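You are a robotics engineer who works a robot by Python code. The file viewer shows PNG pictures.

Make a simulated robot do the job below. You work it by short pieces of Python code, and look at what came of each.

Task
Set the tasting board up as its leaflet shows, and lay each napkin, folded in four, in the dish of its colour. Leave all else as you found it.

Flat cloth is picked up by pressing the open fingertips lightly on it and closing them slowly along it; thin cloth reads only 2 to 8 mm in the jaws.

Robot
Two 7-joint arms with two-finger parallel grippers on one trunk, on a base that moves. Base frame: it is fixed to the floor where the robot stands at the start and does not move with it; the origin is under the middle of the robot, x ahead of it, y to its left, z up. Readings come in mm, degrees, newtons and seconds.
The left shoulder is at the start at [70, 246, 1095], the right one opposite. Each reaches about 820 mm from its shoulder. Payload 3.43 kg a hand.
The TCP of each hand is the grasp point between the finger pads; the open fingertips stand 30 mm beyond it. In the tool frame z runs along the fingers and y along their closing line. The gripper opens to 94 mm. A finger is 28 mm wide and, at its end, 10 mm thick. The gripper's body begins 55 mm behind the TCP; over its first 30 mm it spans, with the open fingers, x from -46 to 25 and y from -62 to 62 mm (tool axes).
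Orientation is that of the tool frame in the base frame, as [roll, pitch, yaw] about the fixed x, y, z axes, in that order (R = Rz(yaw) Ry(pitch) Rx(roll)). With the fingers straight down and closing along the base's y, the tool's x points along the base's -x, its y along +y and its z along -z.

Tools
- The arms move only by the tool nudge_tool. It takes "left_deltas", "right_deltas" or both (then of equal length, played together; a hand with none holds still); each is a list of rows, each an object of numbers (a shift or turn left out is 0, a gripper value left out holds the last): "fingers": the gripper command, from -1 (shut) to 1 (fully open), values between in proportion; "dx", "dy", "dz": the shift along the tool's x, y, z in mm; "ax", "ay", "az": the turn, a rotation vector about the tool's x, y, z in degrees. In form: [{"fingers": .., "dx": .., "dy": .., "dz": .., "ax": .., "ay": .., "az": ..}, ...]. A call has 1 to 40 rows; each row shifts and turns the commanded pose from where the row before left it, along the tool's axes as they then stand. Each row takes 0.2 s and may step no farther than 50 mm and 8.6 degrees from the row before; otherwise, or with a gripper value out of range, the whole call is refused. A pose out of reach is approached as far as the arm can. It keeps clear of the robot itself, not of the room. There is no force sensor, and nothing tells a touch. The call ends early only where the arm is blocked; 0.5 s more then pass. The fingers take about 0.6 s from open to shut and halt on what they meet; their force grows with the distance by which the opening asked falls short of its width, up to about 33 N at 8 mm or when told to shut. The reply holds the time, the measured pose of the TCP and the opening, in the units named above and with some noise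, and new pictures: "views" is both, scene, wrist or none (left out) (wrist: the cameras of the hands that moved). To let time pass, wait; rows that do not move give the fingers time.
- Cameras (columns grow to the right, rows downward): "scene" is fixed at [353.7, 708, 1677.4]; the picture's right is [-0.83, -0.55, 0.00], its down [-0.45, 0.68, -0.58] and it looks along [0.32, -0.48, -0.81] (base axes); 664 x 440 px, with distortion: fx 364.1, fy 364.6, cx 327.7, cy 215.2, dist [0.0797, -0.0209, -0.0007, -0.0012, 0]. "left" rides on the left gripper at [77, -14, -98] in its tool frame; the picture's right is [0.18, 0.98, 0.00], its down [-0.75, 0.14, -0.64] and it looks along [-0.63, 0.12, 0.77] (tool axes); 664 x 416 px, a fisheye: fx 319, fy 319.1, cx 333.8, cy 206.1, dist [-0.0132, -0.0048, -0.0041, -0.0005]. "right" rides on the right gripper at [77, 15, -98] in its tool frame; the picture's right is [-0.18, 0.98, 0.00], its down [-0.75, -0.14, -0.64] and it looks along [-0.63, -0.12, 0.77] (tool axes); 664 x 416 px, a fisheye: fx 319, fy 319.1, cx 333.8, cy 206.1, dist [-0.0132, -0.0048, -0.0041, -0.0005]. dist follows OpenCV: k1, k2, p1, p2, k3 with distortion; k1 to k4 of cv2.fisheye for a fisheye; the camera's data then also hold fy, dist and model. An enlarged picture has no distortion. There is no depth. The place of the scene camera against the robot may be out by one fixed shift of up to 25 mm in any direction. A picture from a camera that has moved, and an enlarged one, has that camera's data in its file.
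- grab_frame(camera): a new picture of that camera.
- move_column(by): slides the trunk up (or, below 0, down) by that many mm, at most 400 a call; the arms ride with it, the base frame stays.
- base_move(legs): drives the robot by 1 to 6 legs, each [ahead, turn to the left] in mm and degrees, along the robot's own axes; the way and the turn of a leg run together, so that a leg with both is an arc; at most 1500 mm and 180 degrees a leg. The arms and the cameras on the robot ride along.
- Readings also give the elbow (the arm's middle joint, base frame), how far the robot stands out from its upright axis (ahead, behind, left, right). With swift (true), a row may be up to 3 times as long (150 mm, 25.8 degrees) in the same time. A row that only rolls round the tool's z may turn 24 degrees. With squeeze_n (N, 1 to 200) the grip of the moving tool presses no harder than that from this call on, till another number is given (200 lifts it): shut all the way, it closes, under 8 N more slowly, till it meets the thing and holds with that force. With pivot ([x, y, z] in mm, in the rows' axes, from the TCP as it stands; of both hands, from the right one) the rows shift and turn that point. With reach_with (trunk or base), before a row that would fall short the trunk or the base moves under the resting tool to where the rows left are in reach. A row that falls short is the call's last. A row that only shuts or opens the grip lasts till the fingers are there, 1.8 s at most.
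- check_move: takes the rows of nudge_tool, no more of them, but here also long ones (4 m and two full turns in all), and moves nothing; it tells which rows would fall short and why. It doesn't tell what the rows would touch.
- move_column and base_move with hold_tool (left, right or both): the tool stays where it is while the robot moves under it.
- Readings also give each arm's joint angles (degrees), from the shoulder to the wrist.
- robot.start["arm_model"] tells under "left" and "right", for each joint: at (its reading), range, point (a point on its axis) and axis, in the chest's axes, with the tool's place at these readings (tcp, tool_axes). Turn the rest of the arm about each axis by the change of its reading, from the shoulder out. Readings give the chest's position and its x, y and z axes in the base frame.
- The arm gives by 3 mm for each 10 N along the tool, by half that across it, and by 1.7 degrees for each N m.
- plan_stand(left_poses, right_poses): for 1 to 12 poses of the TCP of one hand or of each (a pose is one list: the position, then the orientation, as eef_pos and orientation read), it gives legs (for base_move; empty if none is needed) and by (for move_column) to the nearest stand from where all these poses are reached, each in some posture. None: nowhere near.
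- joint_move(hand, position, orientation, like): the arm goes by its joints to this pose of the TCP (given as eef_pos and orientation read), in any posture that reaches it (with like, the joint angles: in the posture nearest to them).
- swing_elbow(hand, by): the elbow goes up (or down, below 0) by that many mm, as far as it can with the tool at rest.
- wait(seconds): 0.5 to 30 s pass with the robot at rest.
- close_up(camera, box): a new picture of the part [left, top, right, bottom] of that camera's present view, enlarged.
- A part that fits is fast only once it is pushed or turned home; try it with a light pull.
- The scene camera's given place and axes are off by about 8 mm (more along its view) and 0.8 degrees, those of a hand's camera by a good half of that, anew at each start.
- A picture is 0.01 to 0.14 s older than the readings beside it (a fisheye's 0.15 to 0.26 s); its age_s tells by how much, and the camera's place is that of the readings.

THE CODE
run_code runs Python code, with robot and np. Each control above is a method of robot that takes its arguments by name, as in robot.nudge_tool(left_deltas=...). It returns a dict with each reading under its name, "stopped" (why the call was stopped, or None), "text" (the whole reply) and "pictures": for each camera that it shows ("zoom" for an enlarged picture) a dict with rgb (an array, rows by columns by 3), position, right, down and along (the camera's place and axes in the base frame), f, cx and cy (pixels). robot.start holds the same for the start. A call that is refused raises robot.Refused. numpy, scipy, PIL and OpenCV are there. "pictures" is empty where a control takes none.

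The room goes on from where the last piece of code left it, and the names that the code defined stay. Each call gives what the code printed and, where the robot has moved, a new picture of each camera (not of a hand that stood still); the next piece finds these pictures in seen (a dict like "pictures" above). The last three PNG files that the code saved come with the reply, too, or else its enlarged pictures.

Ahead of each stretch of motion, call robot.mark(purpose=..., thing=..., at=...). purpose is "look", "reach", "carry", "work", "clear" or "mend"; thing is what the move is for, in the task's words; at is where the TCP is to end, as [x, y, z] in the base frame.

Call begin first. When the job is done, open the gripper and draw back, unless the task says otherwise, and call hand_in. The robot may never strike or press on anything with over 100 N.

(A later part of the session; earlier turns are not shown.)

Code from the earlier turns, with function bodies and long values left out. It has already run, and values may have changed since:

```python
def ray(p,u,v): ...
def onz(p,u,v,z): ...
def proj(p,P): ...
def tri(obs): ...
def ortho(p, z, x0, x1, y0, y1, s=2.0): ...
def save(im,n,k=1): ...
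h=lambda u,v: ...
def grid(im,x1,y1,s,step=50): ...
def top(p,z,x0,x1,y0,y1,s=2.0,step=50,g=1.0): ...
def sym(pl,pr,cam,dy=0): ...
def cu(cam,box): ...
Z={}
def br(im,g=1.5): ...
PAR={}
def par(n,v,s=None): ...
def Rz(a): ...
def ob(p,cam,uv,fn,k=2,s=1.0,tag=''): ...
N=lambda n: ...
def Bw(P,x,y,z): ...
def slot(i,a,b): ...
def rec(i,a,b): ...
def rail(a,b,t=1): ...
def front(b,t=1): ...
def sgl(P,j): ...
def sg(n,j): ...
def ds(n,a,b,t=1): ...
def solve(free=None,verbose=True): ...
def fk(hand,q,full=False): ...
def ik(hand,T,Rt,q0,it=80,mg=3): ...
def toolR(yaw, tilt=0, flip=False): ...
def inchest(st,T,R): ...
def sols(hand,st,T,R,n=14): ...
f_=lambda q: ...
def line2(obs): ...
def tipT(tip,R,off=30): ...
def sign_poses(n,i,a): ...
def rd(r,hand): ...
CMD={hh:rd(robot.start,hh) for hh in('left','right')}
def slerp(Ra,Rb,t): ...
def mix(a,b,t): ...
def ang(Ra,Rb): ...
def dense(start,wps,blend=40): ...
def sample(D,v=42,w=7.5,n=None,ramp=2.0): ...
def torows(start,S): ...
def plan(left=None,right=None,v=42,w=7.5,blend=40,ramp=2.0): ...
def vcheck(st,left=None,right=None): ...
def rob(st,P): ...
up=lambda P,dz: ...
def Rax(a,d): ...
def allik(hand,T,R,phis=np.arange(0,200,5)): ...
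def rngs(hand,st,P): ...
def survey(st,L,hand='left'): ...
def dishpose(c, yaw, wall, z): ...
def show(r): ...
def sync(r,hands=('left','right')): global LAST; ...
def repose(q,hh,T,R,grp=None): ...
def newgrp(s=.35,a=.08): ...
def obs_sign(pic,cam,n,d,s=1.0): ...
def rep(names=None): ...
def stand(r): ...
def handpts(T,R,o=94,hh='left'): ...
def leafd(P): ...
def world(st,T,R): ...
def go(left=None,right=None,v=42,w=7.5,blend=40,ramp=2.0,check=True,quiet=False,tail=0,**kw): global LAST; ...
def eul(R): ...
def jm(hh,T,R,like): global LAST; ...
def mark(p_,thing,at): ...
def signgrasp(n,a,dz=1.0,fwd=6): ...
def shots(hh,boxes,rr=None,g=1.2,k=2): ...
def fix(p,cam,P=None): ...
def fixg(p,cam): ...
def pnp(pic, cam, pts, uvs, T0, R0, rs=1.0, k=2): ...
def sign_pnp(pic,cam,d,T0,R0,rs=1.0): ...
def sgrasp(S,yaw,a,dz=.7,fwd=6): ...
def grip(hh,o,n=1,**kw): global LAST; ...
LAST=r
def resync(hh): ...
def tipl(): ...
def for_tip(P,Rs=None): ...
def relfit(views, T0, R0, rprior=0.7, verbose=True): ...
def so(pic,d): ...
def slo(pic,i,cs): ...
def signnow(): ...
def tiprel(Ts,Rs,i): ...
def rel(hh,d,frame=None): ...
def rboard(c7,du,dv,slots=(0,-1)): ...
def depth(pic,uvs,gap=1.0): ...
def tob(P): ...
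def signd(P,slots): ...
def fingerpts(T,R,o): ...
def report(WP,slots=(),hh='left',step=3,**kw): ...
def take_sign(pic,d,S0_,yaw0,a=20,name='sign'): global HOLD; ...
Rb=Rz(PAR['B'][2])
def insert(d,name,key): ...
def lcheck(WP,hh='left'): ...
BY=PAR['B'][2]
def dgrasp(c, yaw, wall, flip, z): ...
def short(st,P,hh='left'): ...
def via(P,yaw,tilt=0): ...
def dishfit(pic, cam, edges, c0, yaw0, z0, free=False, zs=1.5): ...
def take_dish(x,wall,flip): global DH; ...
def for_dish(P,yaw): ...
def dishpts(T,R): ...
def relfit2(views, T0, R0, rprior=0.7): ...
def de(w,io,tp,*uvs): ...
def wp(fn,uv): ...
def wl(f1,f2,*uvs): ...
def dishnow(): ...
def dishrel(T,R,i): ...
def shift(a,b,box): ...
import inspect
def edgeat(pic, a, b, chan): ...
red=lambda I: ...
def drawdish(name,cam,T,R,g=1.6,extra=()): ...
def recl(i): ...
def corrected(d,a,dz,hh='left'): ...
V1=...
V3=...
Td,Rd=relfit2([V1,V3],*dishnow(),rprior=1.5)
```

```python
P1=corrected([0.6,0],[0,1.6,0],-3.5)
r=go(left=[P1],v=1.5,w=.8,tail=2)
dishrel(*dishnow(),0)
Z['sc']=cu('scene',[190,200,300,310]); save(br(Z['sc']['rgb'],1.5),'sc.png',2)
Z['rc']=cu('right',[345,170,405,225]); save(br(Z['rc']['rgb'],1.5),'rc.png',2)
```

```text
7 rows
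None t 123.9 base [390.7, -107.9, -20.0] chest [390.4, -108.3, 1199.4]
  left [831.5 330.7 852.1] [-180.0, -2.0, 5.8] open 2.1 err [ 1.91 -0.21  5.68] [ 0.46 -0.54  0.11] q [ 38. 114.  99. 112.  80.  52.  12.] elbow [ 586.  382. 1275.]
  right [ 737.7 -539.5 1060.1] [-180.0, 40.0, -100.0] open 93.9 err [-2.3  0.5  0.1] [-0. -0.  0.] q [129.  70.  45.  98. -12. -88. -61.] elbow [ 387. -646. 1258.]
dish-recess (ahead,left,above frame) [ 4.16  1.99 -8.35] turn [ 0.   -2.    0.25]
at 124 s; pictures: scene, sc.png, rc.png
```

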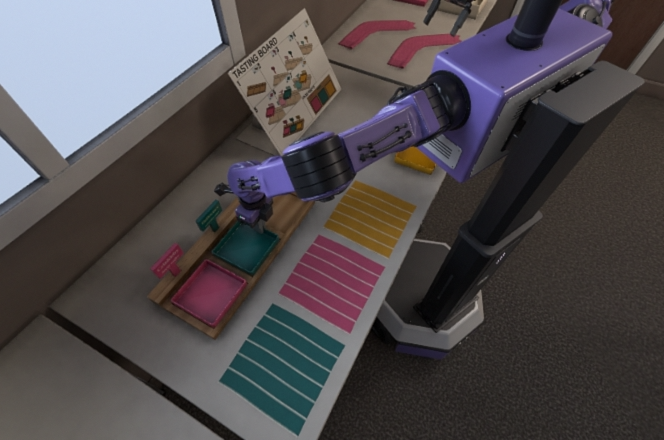

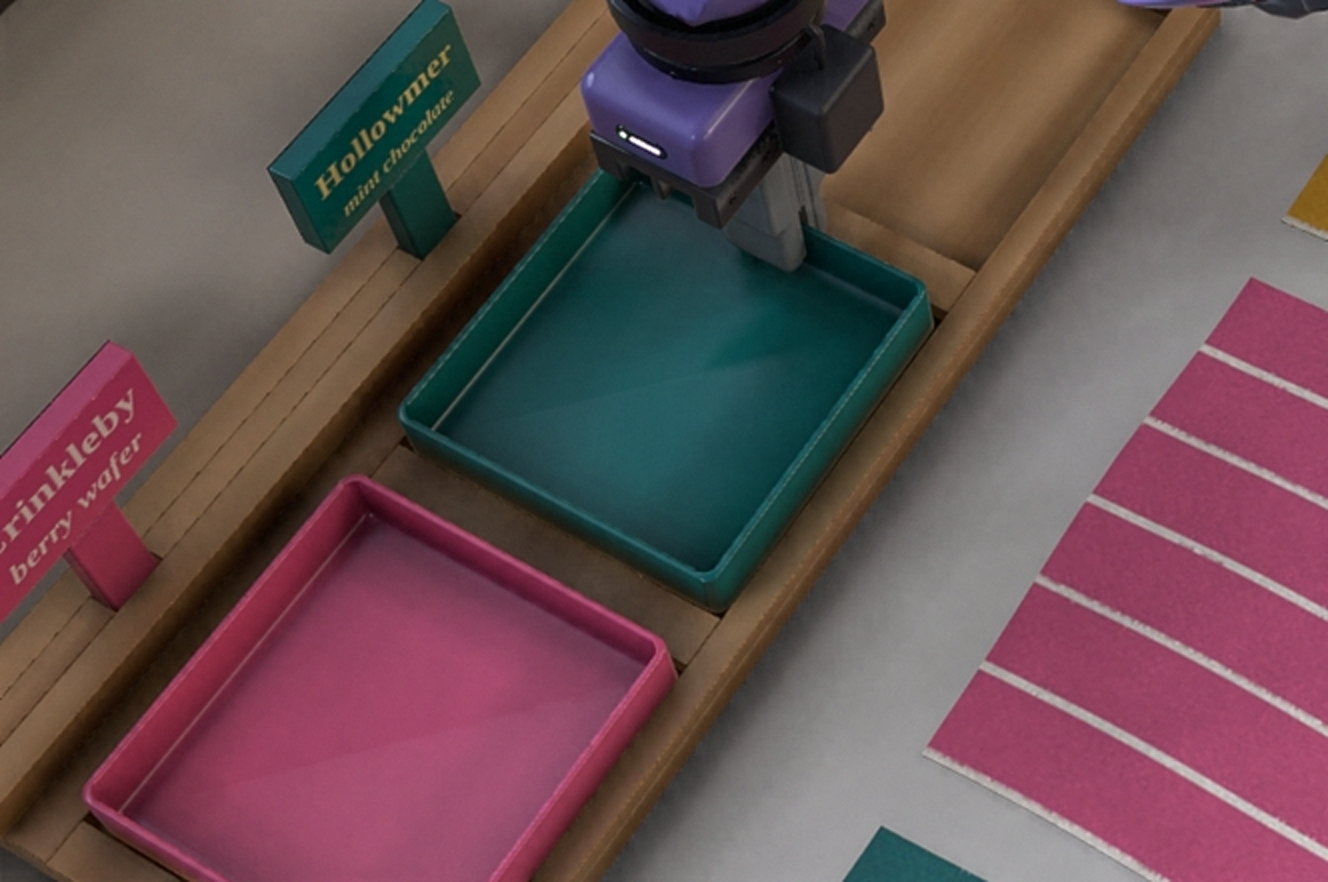

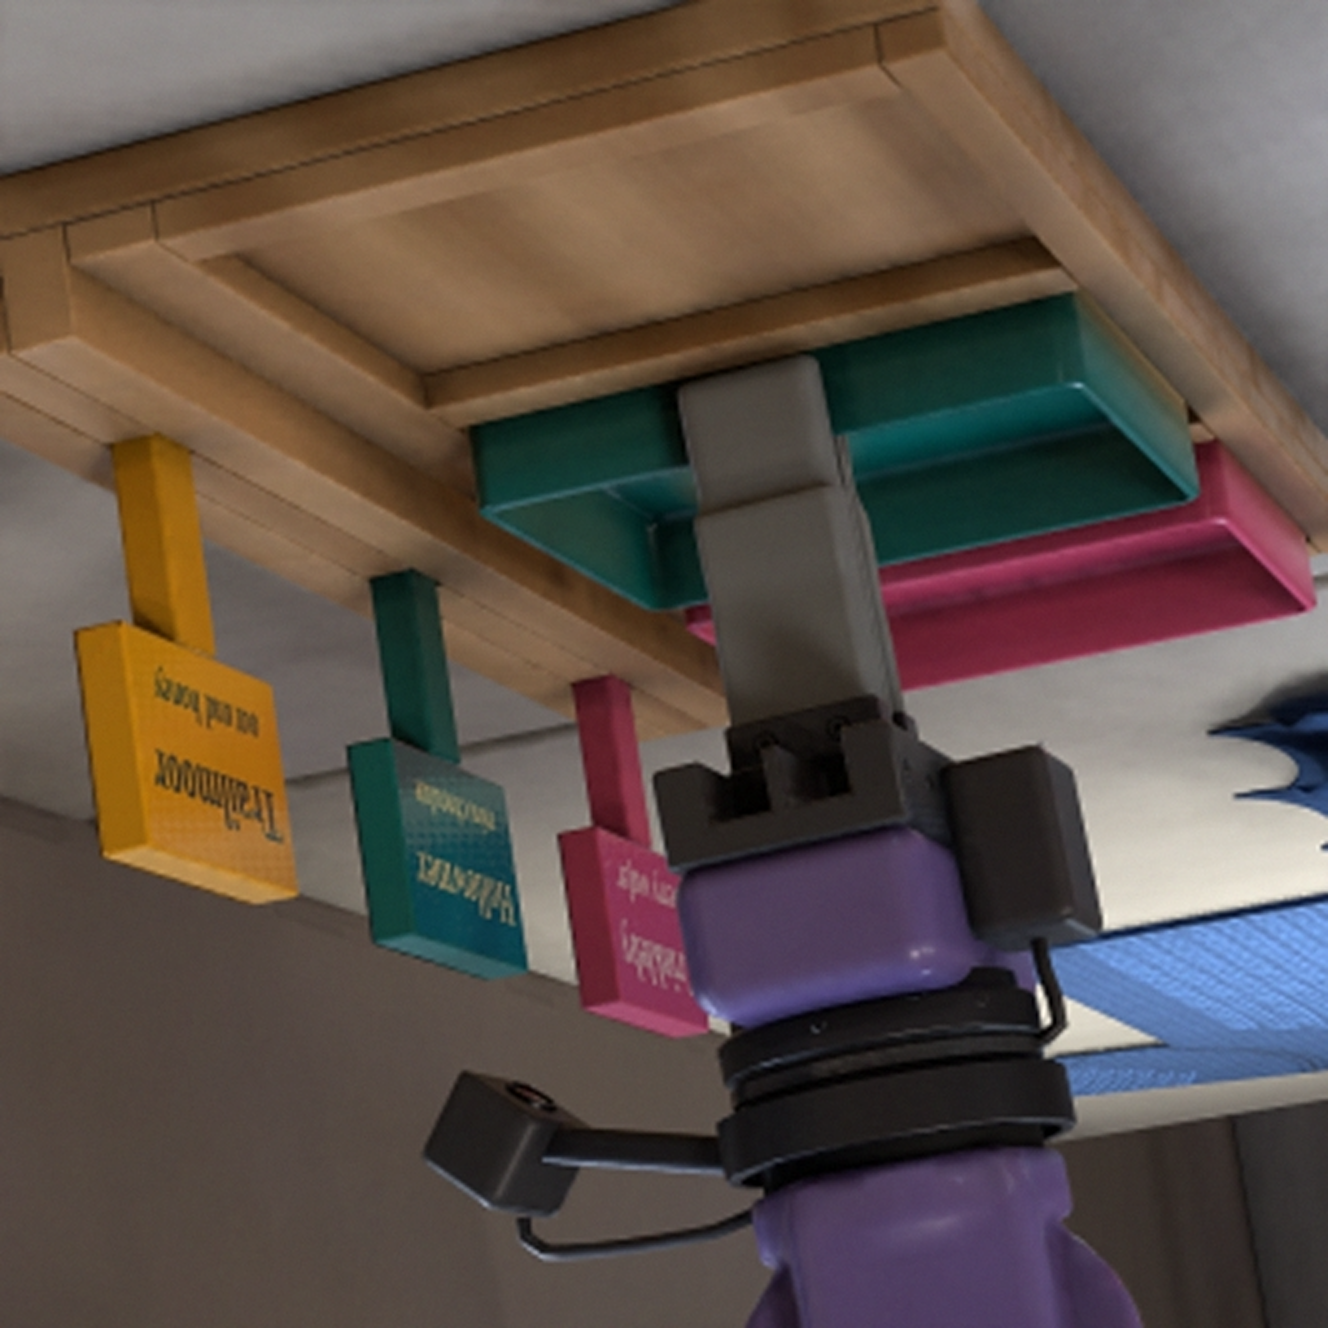

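```python
drawdish('sc','scene',rec(0,0,0)(PAR)+[0,0,-7.6],Rb,1.5,[recl(0)])
Dy=PAR['Dy']; Gy=dgrasp(Dy,Dy[2],3,0,842); print(Gy[0])
c=CMD['left']
WP=[(c[0]+[0,0,54],toolR(BY+180)),(np.array([770.,60,905]),Gy[1]),(*up(Gy,58),36),(*up(Gy,26),36)]
print(lcheck(WP)); report(WP,(1,0,-1),'left')
Ay=for_dish(rec(-1,0,0)(PAR)+[0,0,9],BY); print(Ay[0]); print(lcheck(WP+[Gy,up(Gy,55),up(Ay,32),Ay,up(Ay,-20)]))
```

```text
[ 605.2  -267.25  842.  ]
left hand would fall short: row 3 (row 3: joint 4 at its end (1 is at the shoulder); short by 322.0 mm and 0.0 degrees; another posture of the arm reaches the last pose; with reach_with the robot looks for a place from which the rows are in reach)
19 left hand would fall short: row 10 (row 10: joint 4 at its end (1 is at the shoulder); short by 31.0 mm and 0.0 degrees; another posture of the arm reaches the last pose; with reach_with the robot looks for a place from which the rows are in reach)
   [830. 331. 861.] leaf 257 low 830 signs 40.8
   [811. 245. 902.] leaf 222 low 872 signs 88.1
   [784. 125. 904.] leaf 191 low 874 signs 119.5
   [745.  10. 904.] leaf 222 low 874 signs 213.0
   [690. -99. 903.] leaf 277 low 873 signs 324.3
   [ 635. -208.  901.] leaf 333 low 871 signs 441.5
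   [ 605. -267.  868.] leaf 347 low 838 signs 500.8
[843.35 177.66 869.5 ]
left hand would fall short: row 3 (row 3: joint 4 at its end (1 is at the shoulder); short by 322.0 mm and 0.0 degrees; another posture of the arm reaches the last pose; with reach_with the robot looks for a place from which the rows are in reach)
at 124 s; pictures: scene, sc_o.png
```

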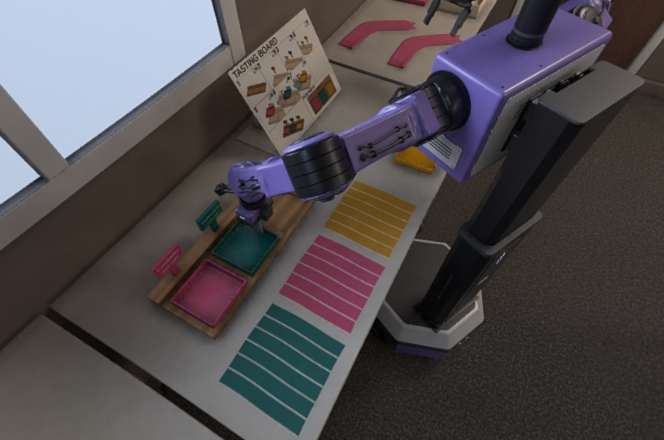

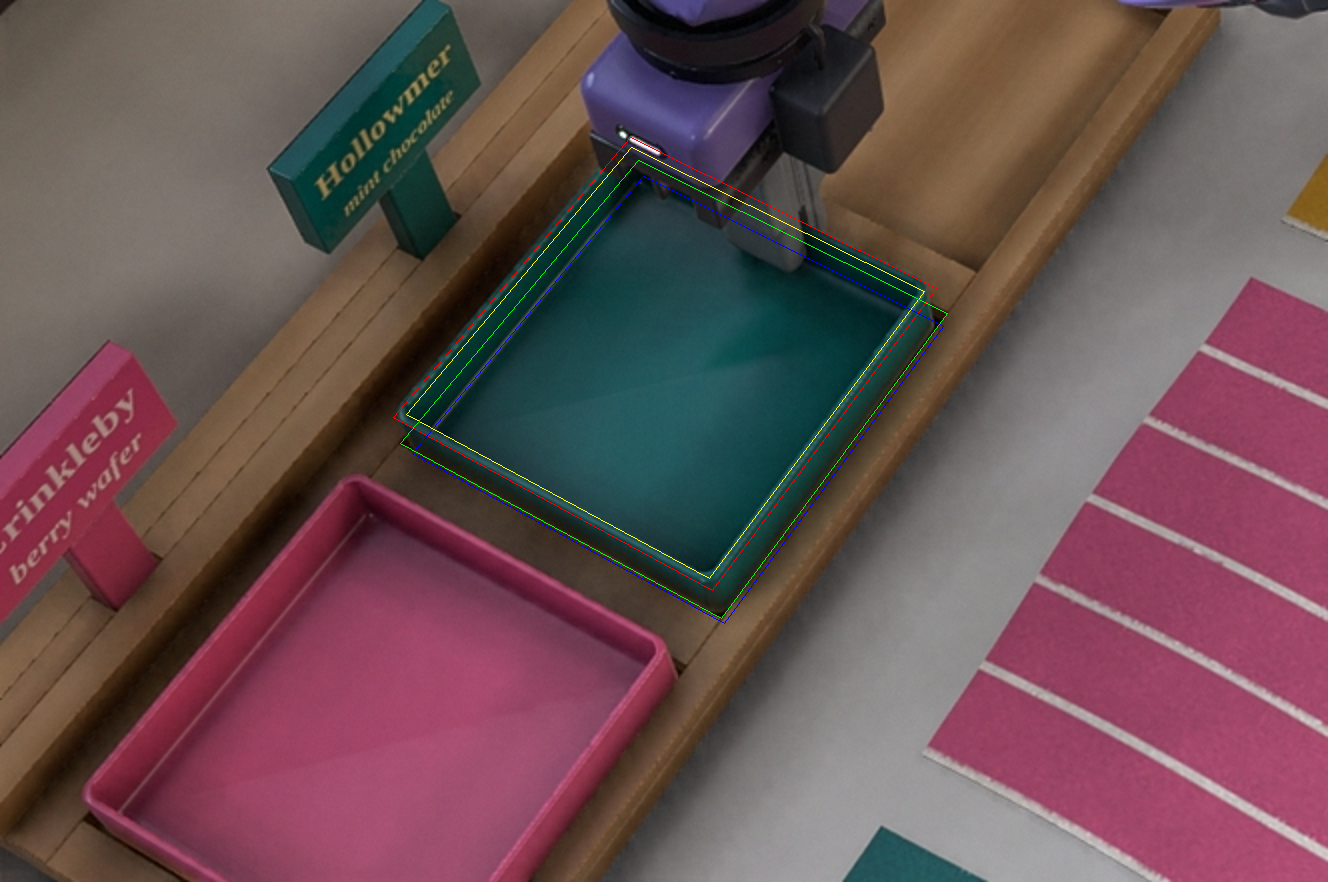

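```python
c=CMD['left']
for vias in ([(830,80,905),(760,-150,905)],[(820,80,905),(730,-150,905)]):
    WP=[(c[0]+[0,0,54],toolR(BY+180))]+[(np.array(v_,float),Gy[1]) for v_ in vias]+[(*up(Gy,58),36),(*up(Gy,26),36)]
    print(lcheck(WP)); report(WP,(1,0,-1),'left')
    print(lcheck(WP+[Gy,up(Gy,55)]+WP[2:0:-1]+[up(Ay,32),Ay,up(Ay,-20)]))
```

```text
every row is in reach
20 every row is in reach
   [830. 331. 861.] leaf 257 low 830 signs 40.7
   [830. 243. 902.] leaf 208 low 872 signs 80.3
   [830. 121. 904.] leaf 151 low 874 signs 97.9
   [806.   2. 905.] leaf 170 low 875 signs 189.4
   [ 771. -115.  905.] leaf 210 low 875 signs 304.2
   [ 690. -203.  903.] leaf 286 low 873 signs 413.8
   [ 605. -267.  882.] leaf 354 low 852 signs 502.9
every row is in reach
every row is in reach
20 every row is in reach
   [830. 331. 860.] leaf 257 low 830 signs 40.5
   [826. 246. 902.] leaf 211 low 872 signs 81.3
   [822. 126. 904.] leaf 160 low 874 signs 98.5
   [793.  11. 905.] leaf 181 low 875 signs 190.2
   [ 750. -100.  905.] leaf 228 low 875 signs 302.3
   [ 681. -196.  903.] leaf 293 low 873 signs 411.4
   [ 605. -267.  882.] leaf 354 low 852 signs 502.9
every row is in reach
at 124 s; pictures: scene
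```

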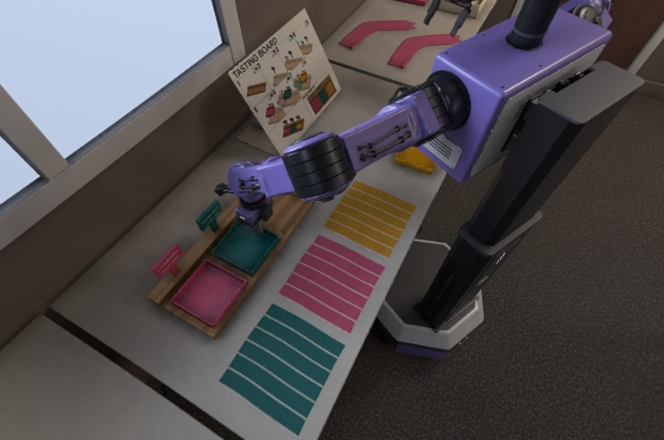

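```python
r=go(left=[rel('left',[0,0,-2.])],v=2,ramp=1,tail=1)
mark('clear','teal dish',CMD['left'][0]+[0,0,58])
r=go(left=[rel('left',[0,0,5.])],v=3,ramp=1)
r=grip('left',22)
c=CMD['left']
WP=[(c[0]+[0,0,55],toolR(BY+180))]+[(np.array(v_,float),Gy[1]) for v_ in [(820,80,905),(730,-150,905)]]+[(*up(Gy,58),36),(*up(Gy,26),36)]
mark('reach','yellow dish',Gy[0]); r=go(left=WP,blend=32,ramp=3,tail=3)
shots('left',{'td':[85,0,385,240]},g=1.4)
Z['sc']=cu('scene',[190,200,300,310]); drawdish('sc','scene',rec(0,0,0)(PAR)+[0,0,-7.6],Rb,1.5,[recl(0)])
```

```text
3 rows
None t 124.6 base [390.7, -107.9, -20.0] chest [389.7, -107.9, 1200.3]
  left [831.5 330.6 852.1] [-180.0, -2.0, 5.8] open 2.1 err [ 1.91 -0.31  7.68] [ 0.46 -0.54  0.11] q [ 38. 113.  99. 112.  80.  52.  12.] elbow [ 586.  382. 1275.]
  right [ 736.1 -540.5 1060.5] [-180.0, 40.0, -100.0] open 93.9 err [-3.9 -0.5  0.5] [-0. -0.  0.] q [129.  70.  45.  98. -12. -88. -61.] elbow [ 387. -646. 1258.]
3 rows
None t 125.6 base [390.7, -107.9, -20.0] chest [390.6, -107.8, 1198.5]
  left [831.3 330.8 852.2] [-180.0, -1.9, 5.7] open 2.1 err [ 1.71 -0.11  2.78] [ 0.45 -0.44  0.01] q [ 38. 114.  99. 113.  80.  52.  11.] elbow [ 584.  380. 1273.]
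  right [ 737.5 -539.4 1060.6] [-180.0, 40.0, -100.0] open 93.9 err [-2.5  0.6  0.6] [-0. -0.  0.] q [129.  70.  45.  98. -12. -88. -61.] elbow [ 387. -646. 1258.]
None t 126.1 base [390.7, -107.9, -20.0] chest [391.0, -107.4, 1198.6]
  left [830.8 329.9 850.5] [179.6, -1.4, 5.8] open 22.4 err [ 1.21 -1.01  1.08] [0.01 0.01 0.1 ] q [ 38. 113.  99. 112.  80.  52.  11.] elbow [ 585.  383. 1271.]
  right [ 738.  -538.9 1060.8] [180.0, 40.0, -99.9] open 93.9 err [-2.   1.1  0.8] [0.  0.  0.1] q [129.  70.  45.  98. -12. -88. -61.] elbow [ 387. -646. 1258.]
24 rows
None t 131.0 base [390.7, -107.9, -20.0] chest [390.5, -107.0, 1200.5]
  left [ 604.9 -268.7  870.4] [-179.6, -0.1, 6.9] open 36.2 err [-0.3  -1.45  2.4 ] [ 0.41 -0.05 -0.11] q [ 49.   6.  93. 111.   6. 128.  81.] elbow [ 749.   29. 1012.]
  right [ 737.7 -539.6 1060.4] [180.0, 40.0, -99.9] open 93.9 err [-2.3  0.4  0.4] [0.  0.  0.1] q [128.  70.  45.  98. -12. -88. -61.] elbow [ 388. -646. 1259.]
left given cam offset [ 75.72 -14.   -96.77]
at 131 s; pictures: scene, left, td.png, sc_o.png
```

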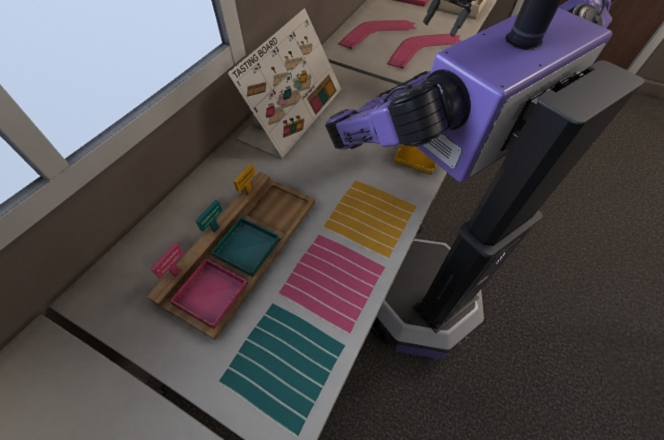

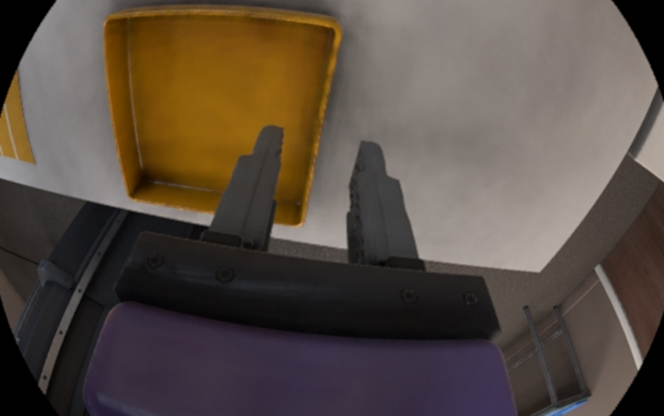

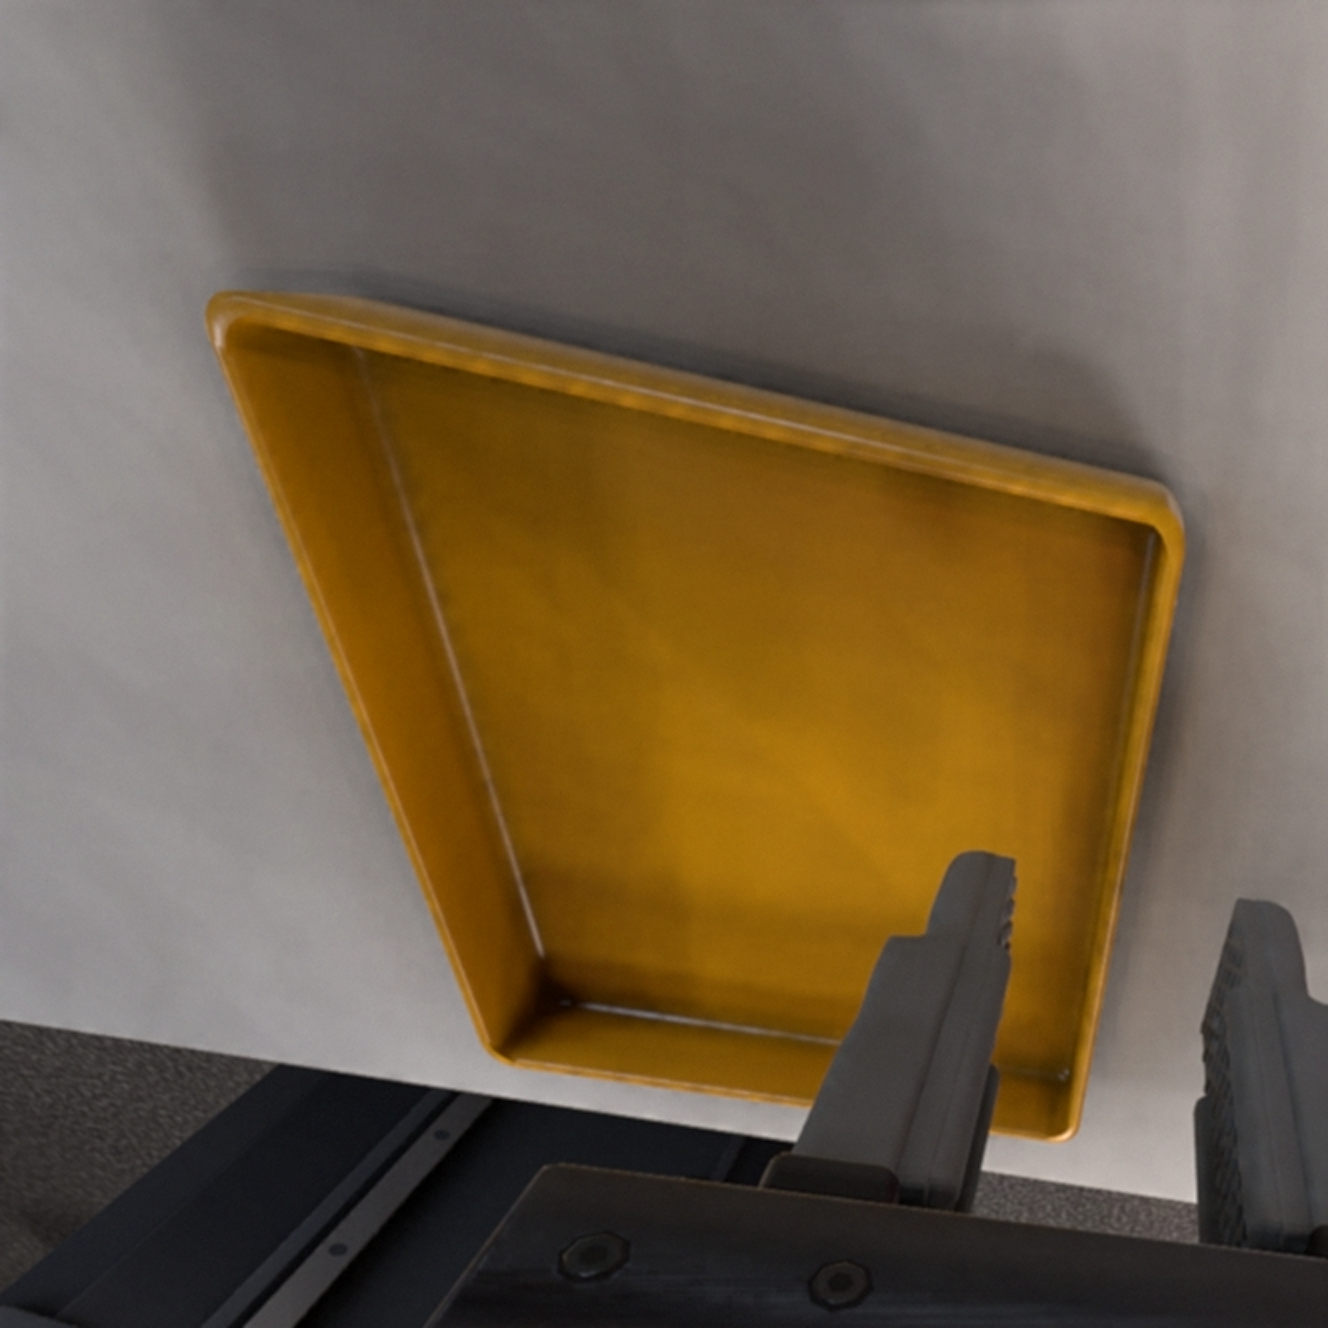

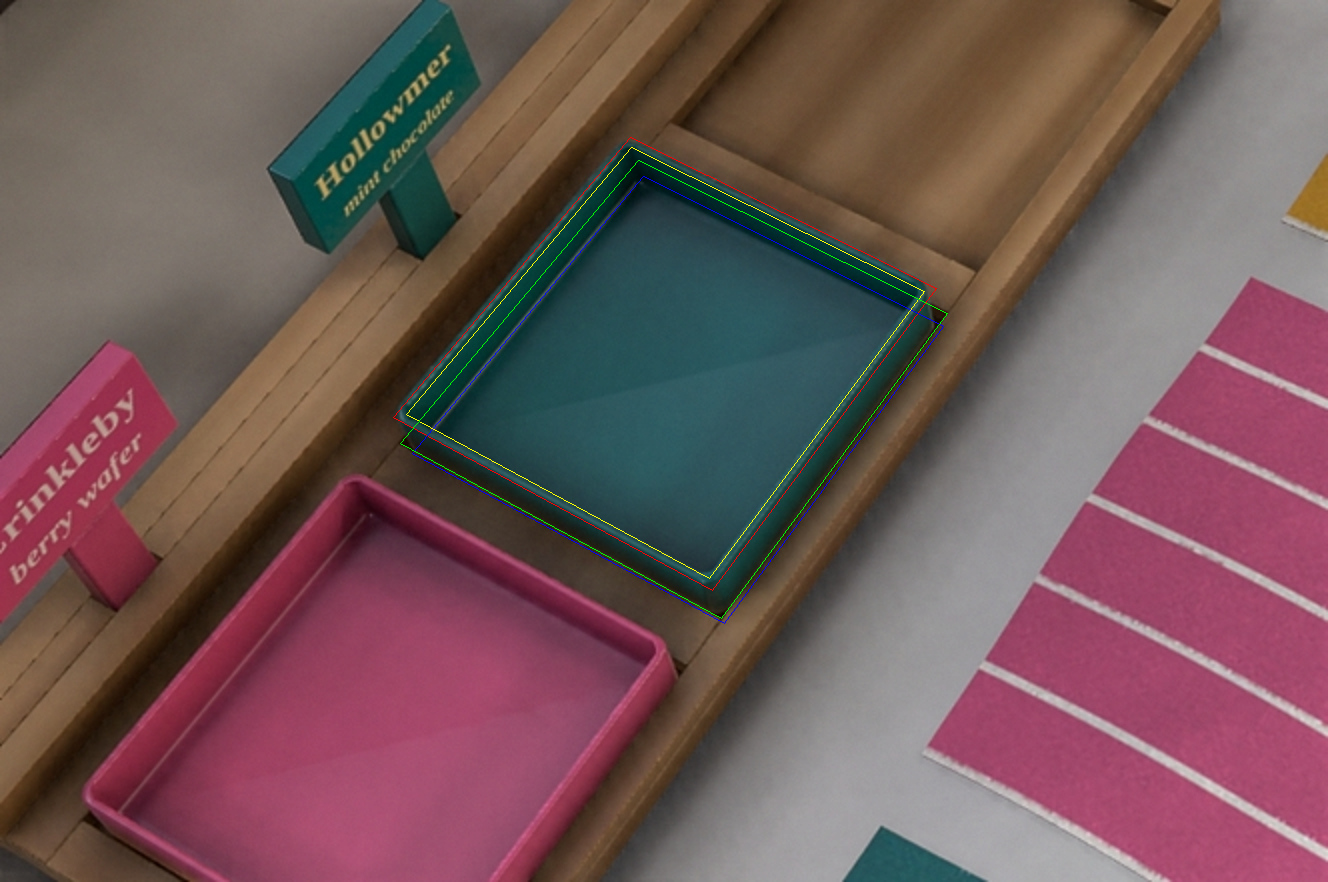

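```python
blue=lambda I:I[...,2]
E1=[edgeat(Z['td'],(u+12,v),(u-20,v),blue) for u,v in[(240,410),(295,552),(352,700),(412,855),(460,980)]]
E3=[edgeat(Z['td'],(u-12,v),(u+20,v),blue) for u,v in[(1170,640),(1145,770),(1121,900),(1100,1010)]]
E2=[edgeat(Z['td'],(u,v-5),(u,v+16),blue) for u,v in[(560,1072),(680,1088),(790,1103),(1030,1138)]]
E0=[edgeat(Z['td'],(u,v+12),(u,v-16),blue) for u,v in[(450,316),(700,375),(1100,468)]]
print(np.array(E1),np.array(E3),np.array(E2),np.array(E0))
x=dishfit(Z['td'],'left',[(1,'o',1,E1),(3,'o',1,E3),(2,'o',1,E2),(0,'i',1,[(400,355),(700,422),(1100,512)]),(0,'o',0,E0)],PAR['Dy'],PAR['Dy'][2],800)
drawdish('td','left',np.r_[x[:2],x[3]],Rz(x[2]),1.4)
```

```text
[[241.5 410. ]
 [293.2 552. ]
 [349.4 700. ]
 [409.2 855. ]
 [457.  980. ]] [[1167.6  640. ]
 [1135.4  770. ]
 [1111.7  900. ]
 [1093.  1010. ]] [[ 560.  1073.4]
 [ 680.  1089.5]
 [ 790.  1105.2]
 [1030.  1137.6]] [[ 450.   317.6]
 [ 700.   385.3]
 [1100.   467.5]]
dish [ 596.16 -203.31    7.06  800.09   64.7     3.     24.5 ] res 1.0765272809661468
at 131 s; pictures: td_o.png
```

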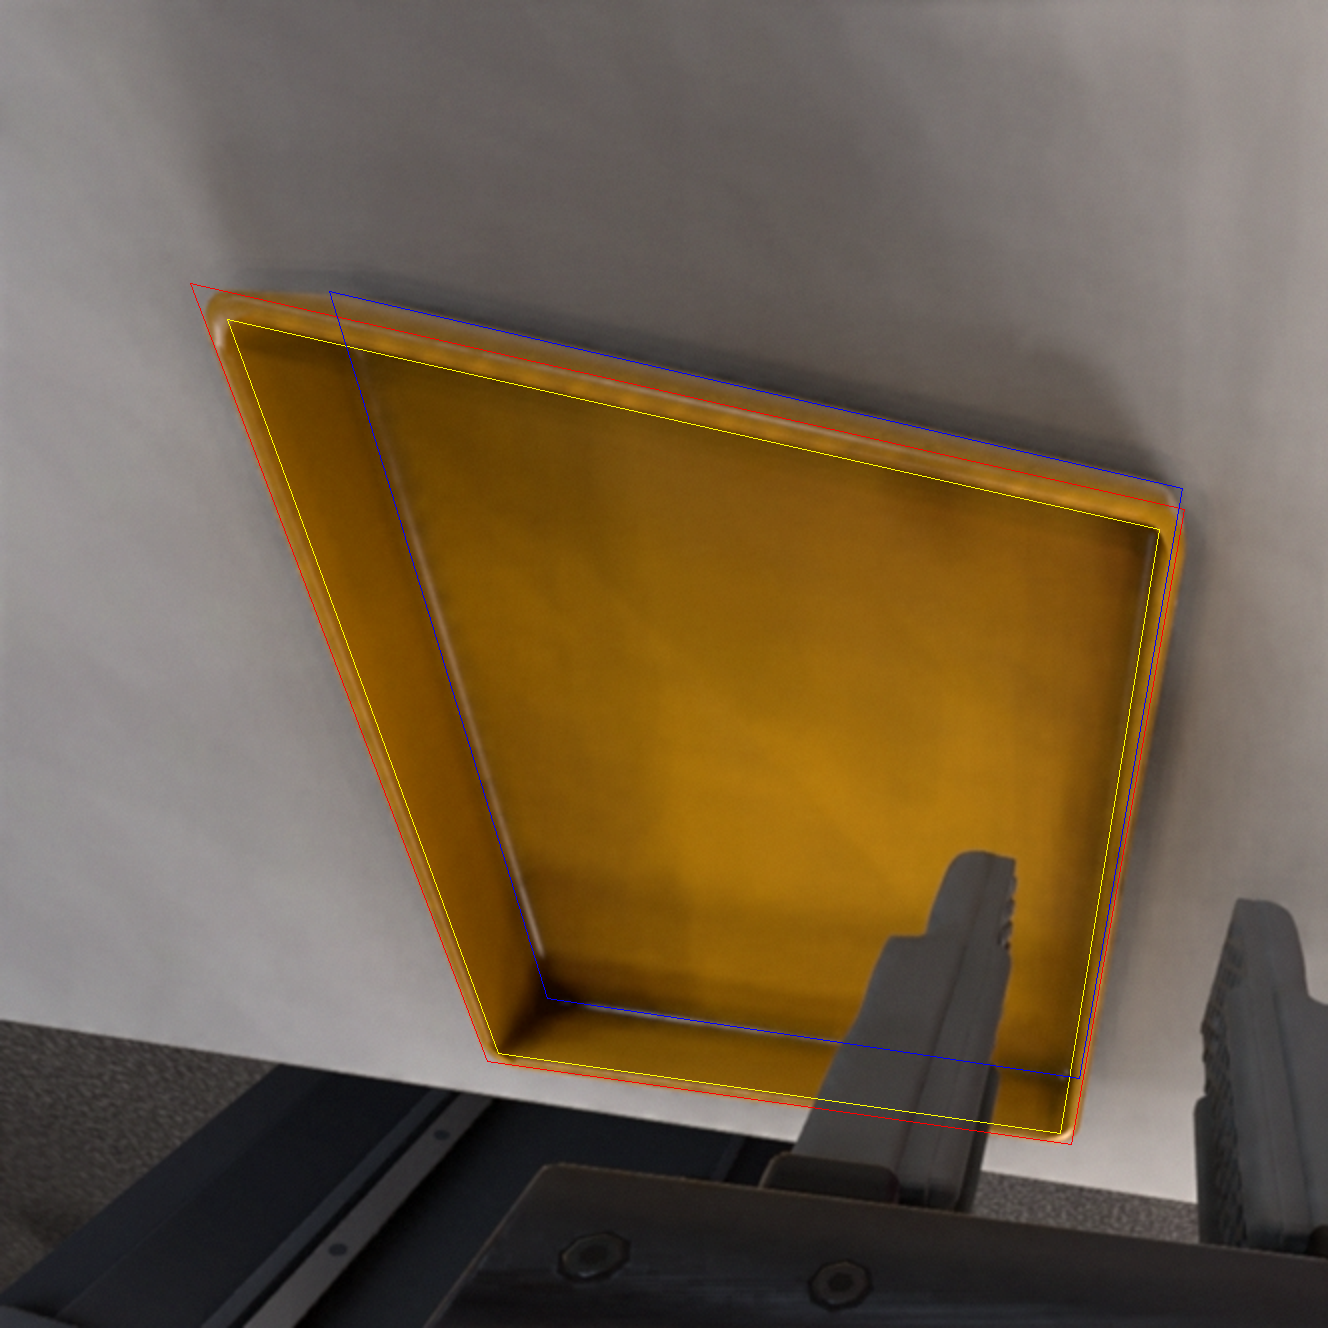

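```python
take_dish(x,3,0)
o=LAST['left opening'] if 'left opening' in LAST else None
print([k for k in LAST if 'pictures' not in k])
Z['g']=cu('left',[50,0,400,270]); save(br(Z['g']['rgb'],1.4),'g.png',1)
```

```text
move [ -0.97   2.67 -28.36]
6 rows
None t 132.9 base [390.7, -107.9, -20.0] chest [390.5, -106.7, 1200.5]
  left [ 604.3 -266.8  840.6] [-180.0, -0.1, 6.9] open 23.6 err [ 0.22 -1.5  -0.24] [ 0.01 -0.1  -0.16] q [ 46.   7.  91. 109.   4. 123.  82.] elbow [740.  39. 998.]
  right [ 737.7 -539.3 1060.6] [180.0, 39.8, -100.0] open 93.9 err [-2.3  0.7  0.6] [-0.2   0.03  0.  ] q [128.  70.  45.  98. -12. -88. -61.] elbow [ 388. -646. 1259.]
None t 133.5 base [390.7, -107.9, -20.0] chest [390.4, -106.6, 1200.5]
  left [ 604.3 -266.9  840.6] [-180.0, -0.1, 6.9] open 2.6 err [ 0.22 -1.6  -0.24] [ 0.01 -0.1  -0.16] q [ 46.   7.  91. 109.   4. 123.  82.] elbow [740.  39. 998.]
  right [ 737.7 -539.3 1060.6] [180.0, 39.8, -100.0] open 93.9 err [-2.3  0.7  0.6] [-0.2   0.03  0.  ] q [128.  70.  45.  98. -12. -88. -61.] elbow [ 388. -646. 1259.]
[ -0.51 -64.11  40.55]
['stopped', 'text', 'time', 'left_eef_pos', 'left_orientation', 'left_opening', 'left_joint angles', 'left_elbow', 'right_eef_pos', 'right_orientation', 'right_opening', 'right_joint angles', 'right_elbow', "left joints allow a turn about the tool's z of", 'trunk travel left (down, up)', 'robot x, y, heading', 'stands out', 'chest position', 'chest axes']
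at 134 s; pictures: scene, left, g.png
```

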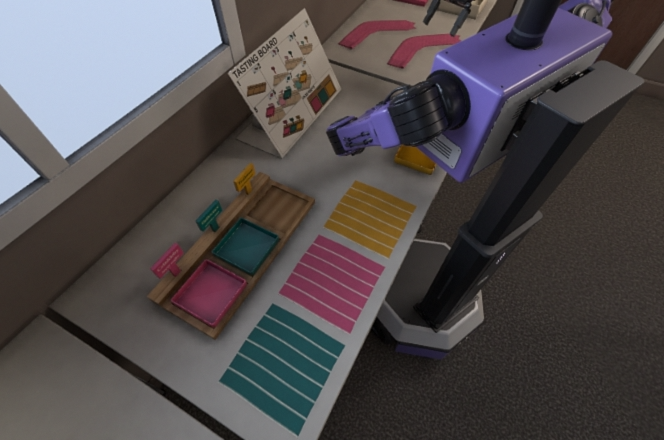

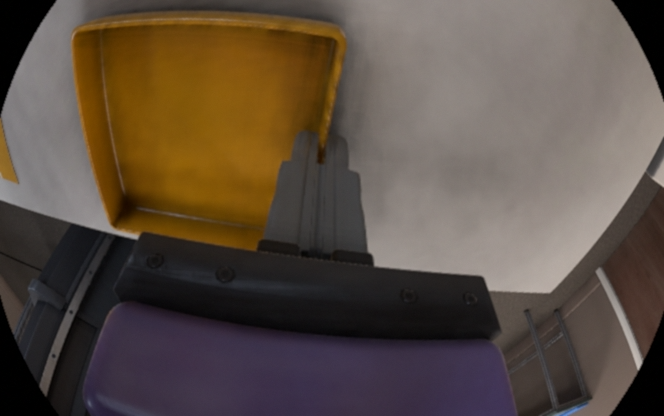

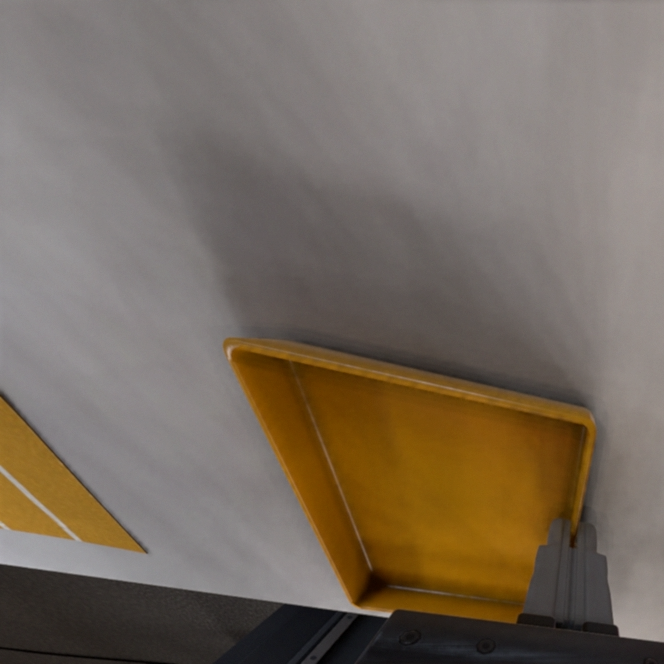

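```python
DH=(np.array([0.,-63.4,41.]),toolR(180).T)
A=for_dish(rec(-1,0,0)(PAR)+Rb@[0,1,6],BY); print(A[0])
WP=[up(CMD['left'],58),(np.array([735.,-150,900]),A[1]),(np.array([825.,50,900]),A[1]),up(A,34),up(A,12)]
mark('carry','yellow dish',A[0]-[0,0,14])
PL=plan(left=WP,blend=40,ramp=3)['left']; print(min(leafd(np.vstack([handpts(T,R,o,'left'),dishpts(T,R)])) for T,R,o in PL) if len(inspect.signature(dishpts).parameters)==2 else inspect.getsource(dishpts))
r=go(left=WP[:-1]+[A],blend=40,ramp=4,tail=3)
dishrel(*dishnow(),-1)
shots('left',{'te':[200,0,520,270],'td':[50,0,400,270]},g=1.4)
Z['sc']=cu('scene',[225,165,335,275]); save(br(Z['sc']['rgb'],1.5),'sc.png',2)
```

```text
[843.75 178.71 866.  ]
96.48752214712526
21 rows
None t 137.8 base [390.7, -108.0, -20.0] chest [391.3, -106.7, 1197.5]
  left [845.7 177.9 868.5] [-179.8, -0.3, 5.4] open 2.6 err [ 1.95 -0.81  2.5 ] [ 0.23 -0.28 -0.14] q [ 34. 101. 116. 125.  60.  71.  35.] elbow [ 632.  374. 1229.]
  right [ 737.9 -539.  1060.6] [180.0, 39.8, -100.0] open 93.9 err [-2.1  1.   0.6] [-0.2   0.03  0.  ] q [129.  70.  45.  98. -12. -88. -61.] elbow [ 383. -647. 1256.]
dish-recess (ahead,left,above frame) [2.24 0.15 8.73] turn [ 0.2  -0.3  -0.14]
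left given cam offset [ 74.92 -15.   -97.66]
at 138 s; pictures: scene, left, te.png, td.png, sc.png
```

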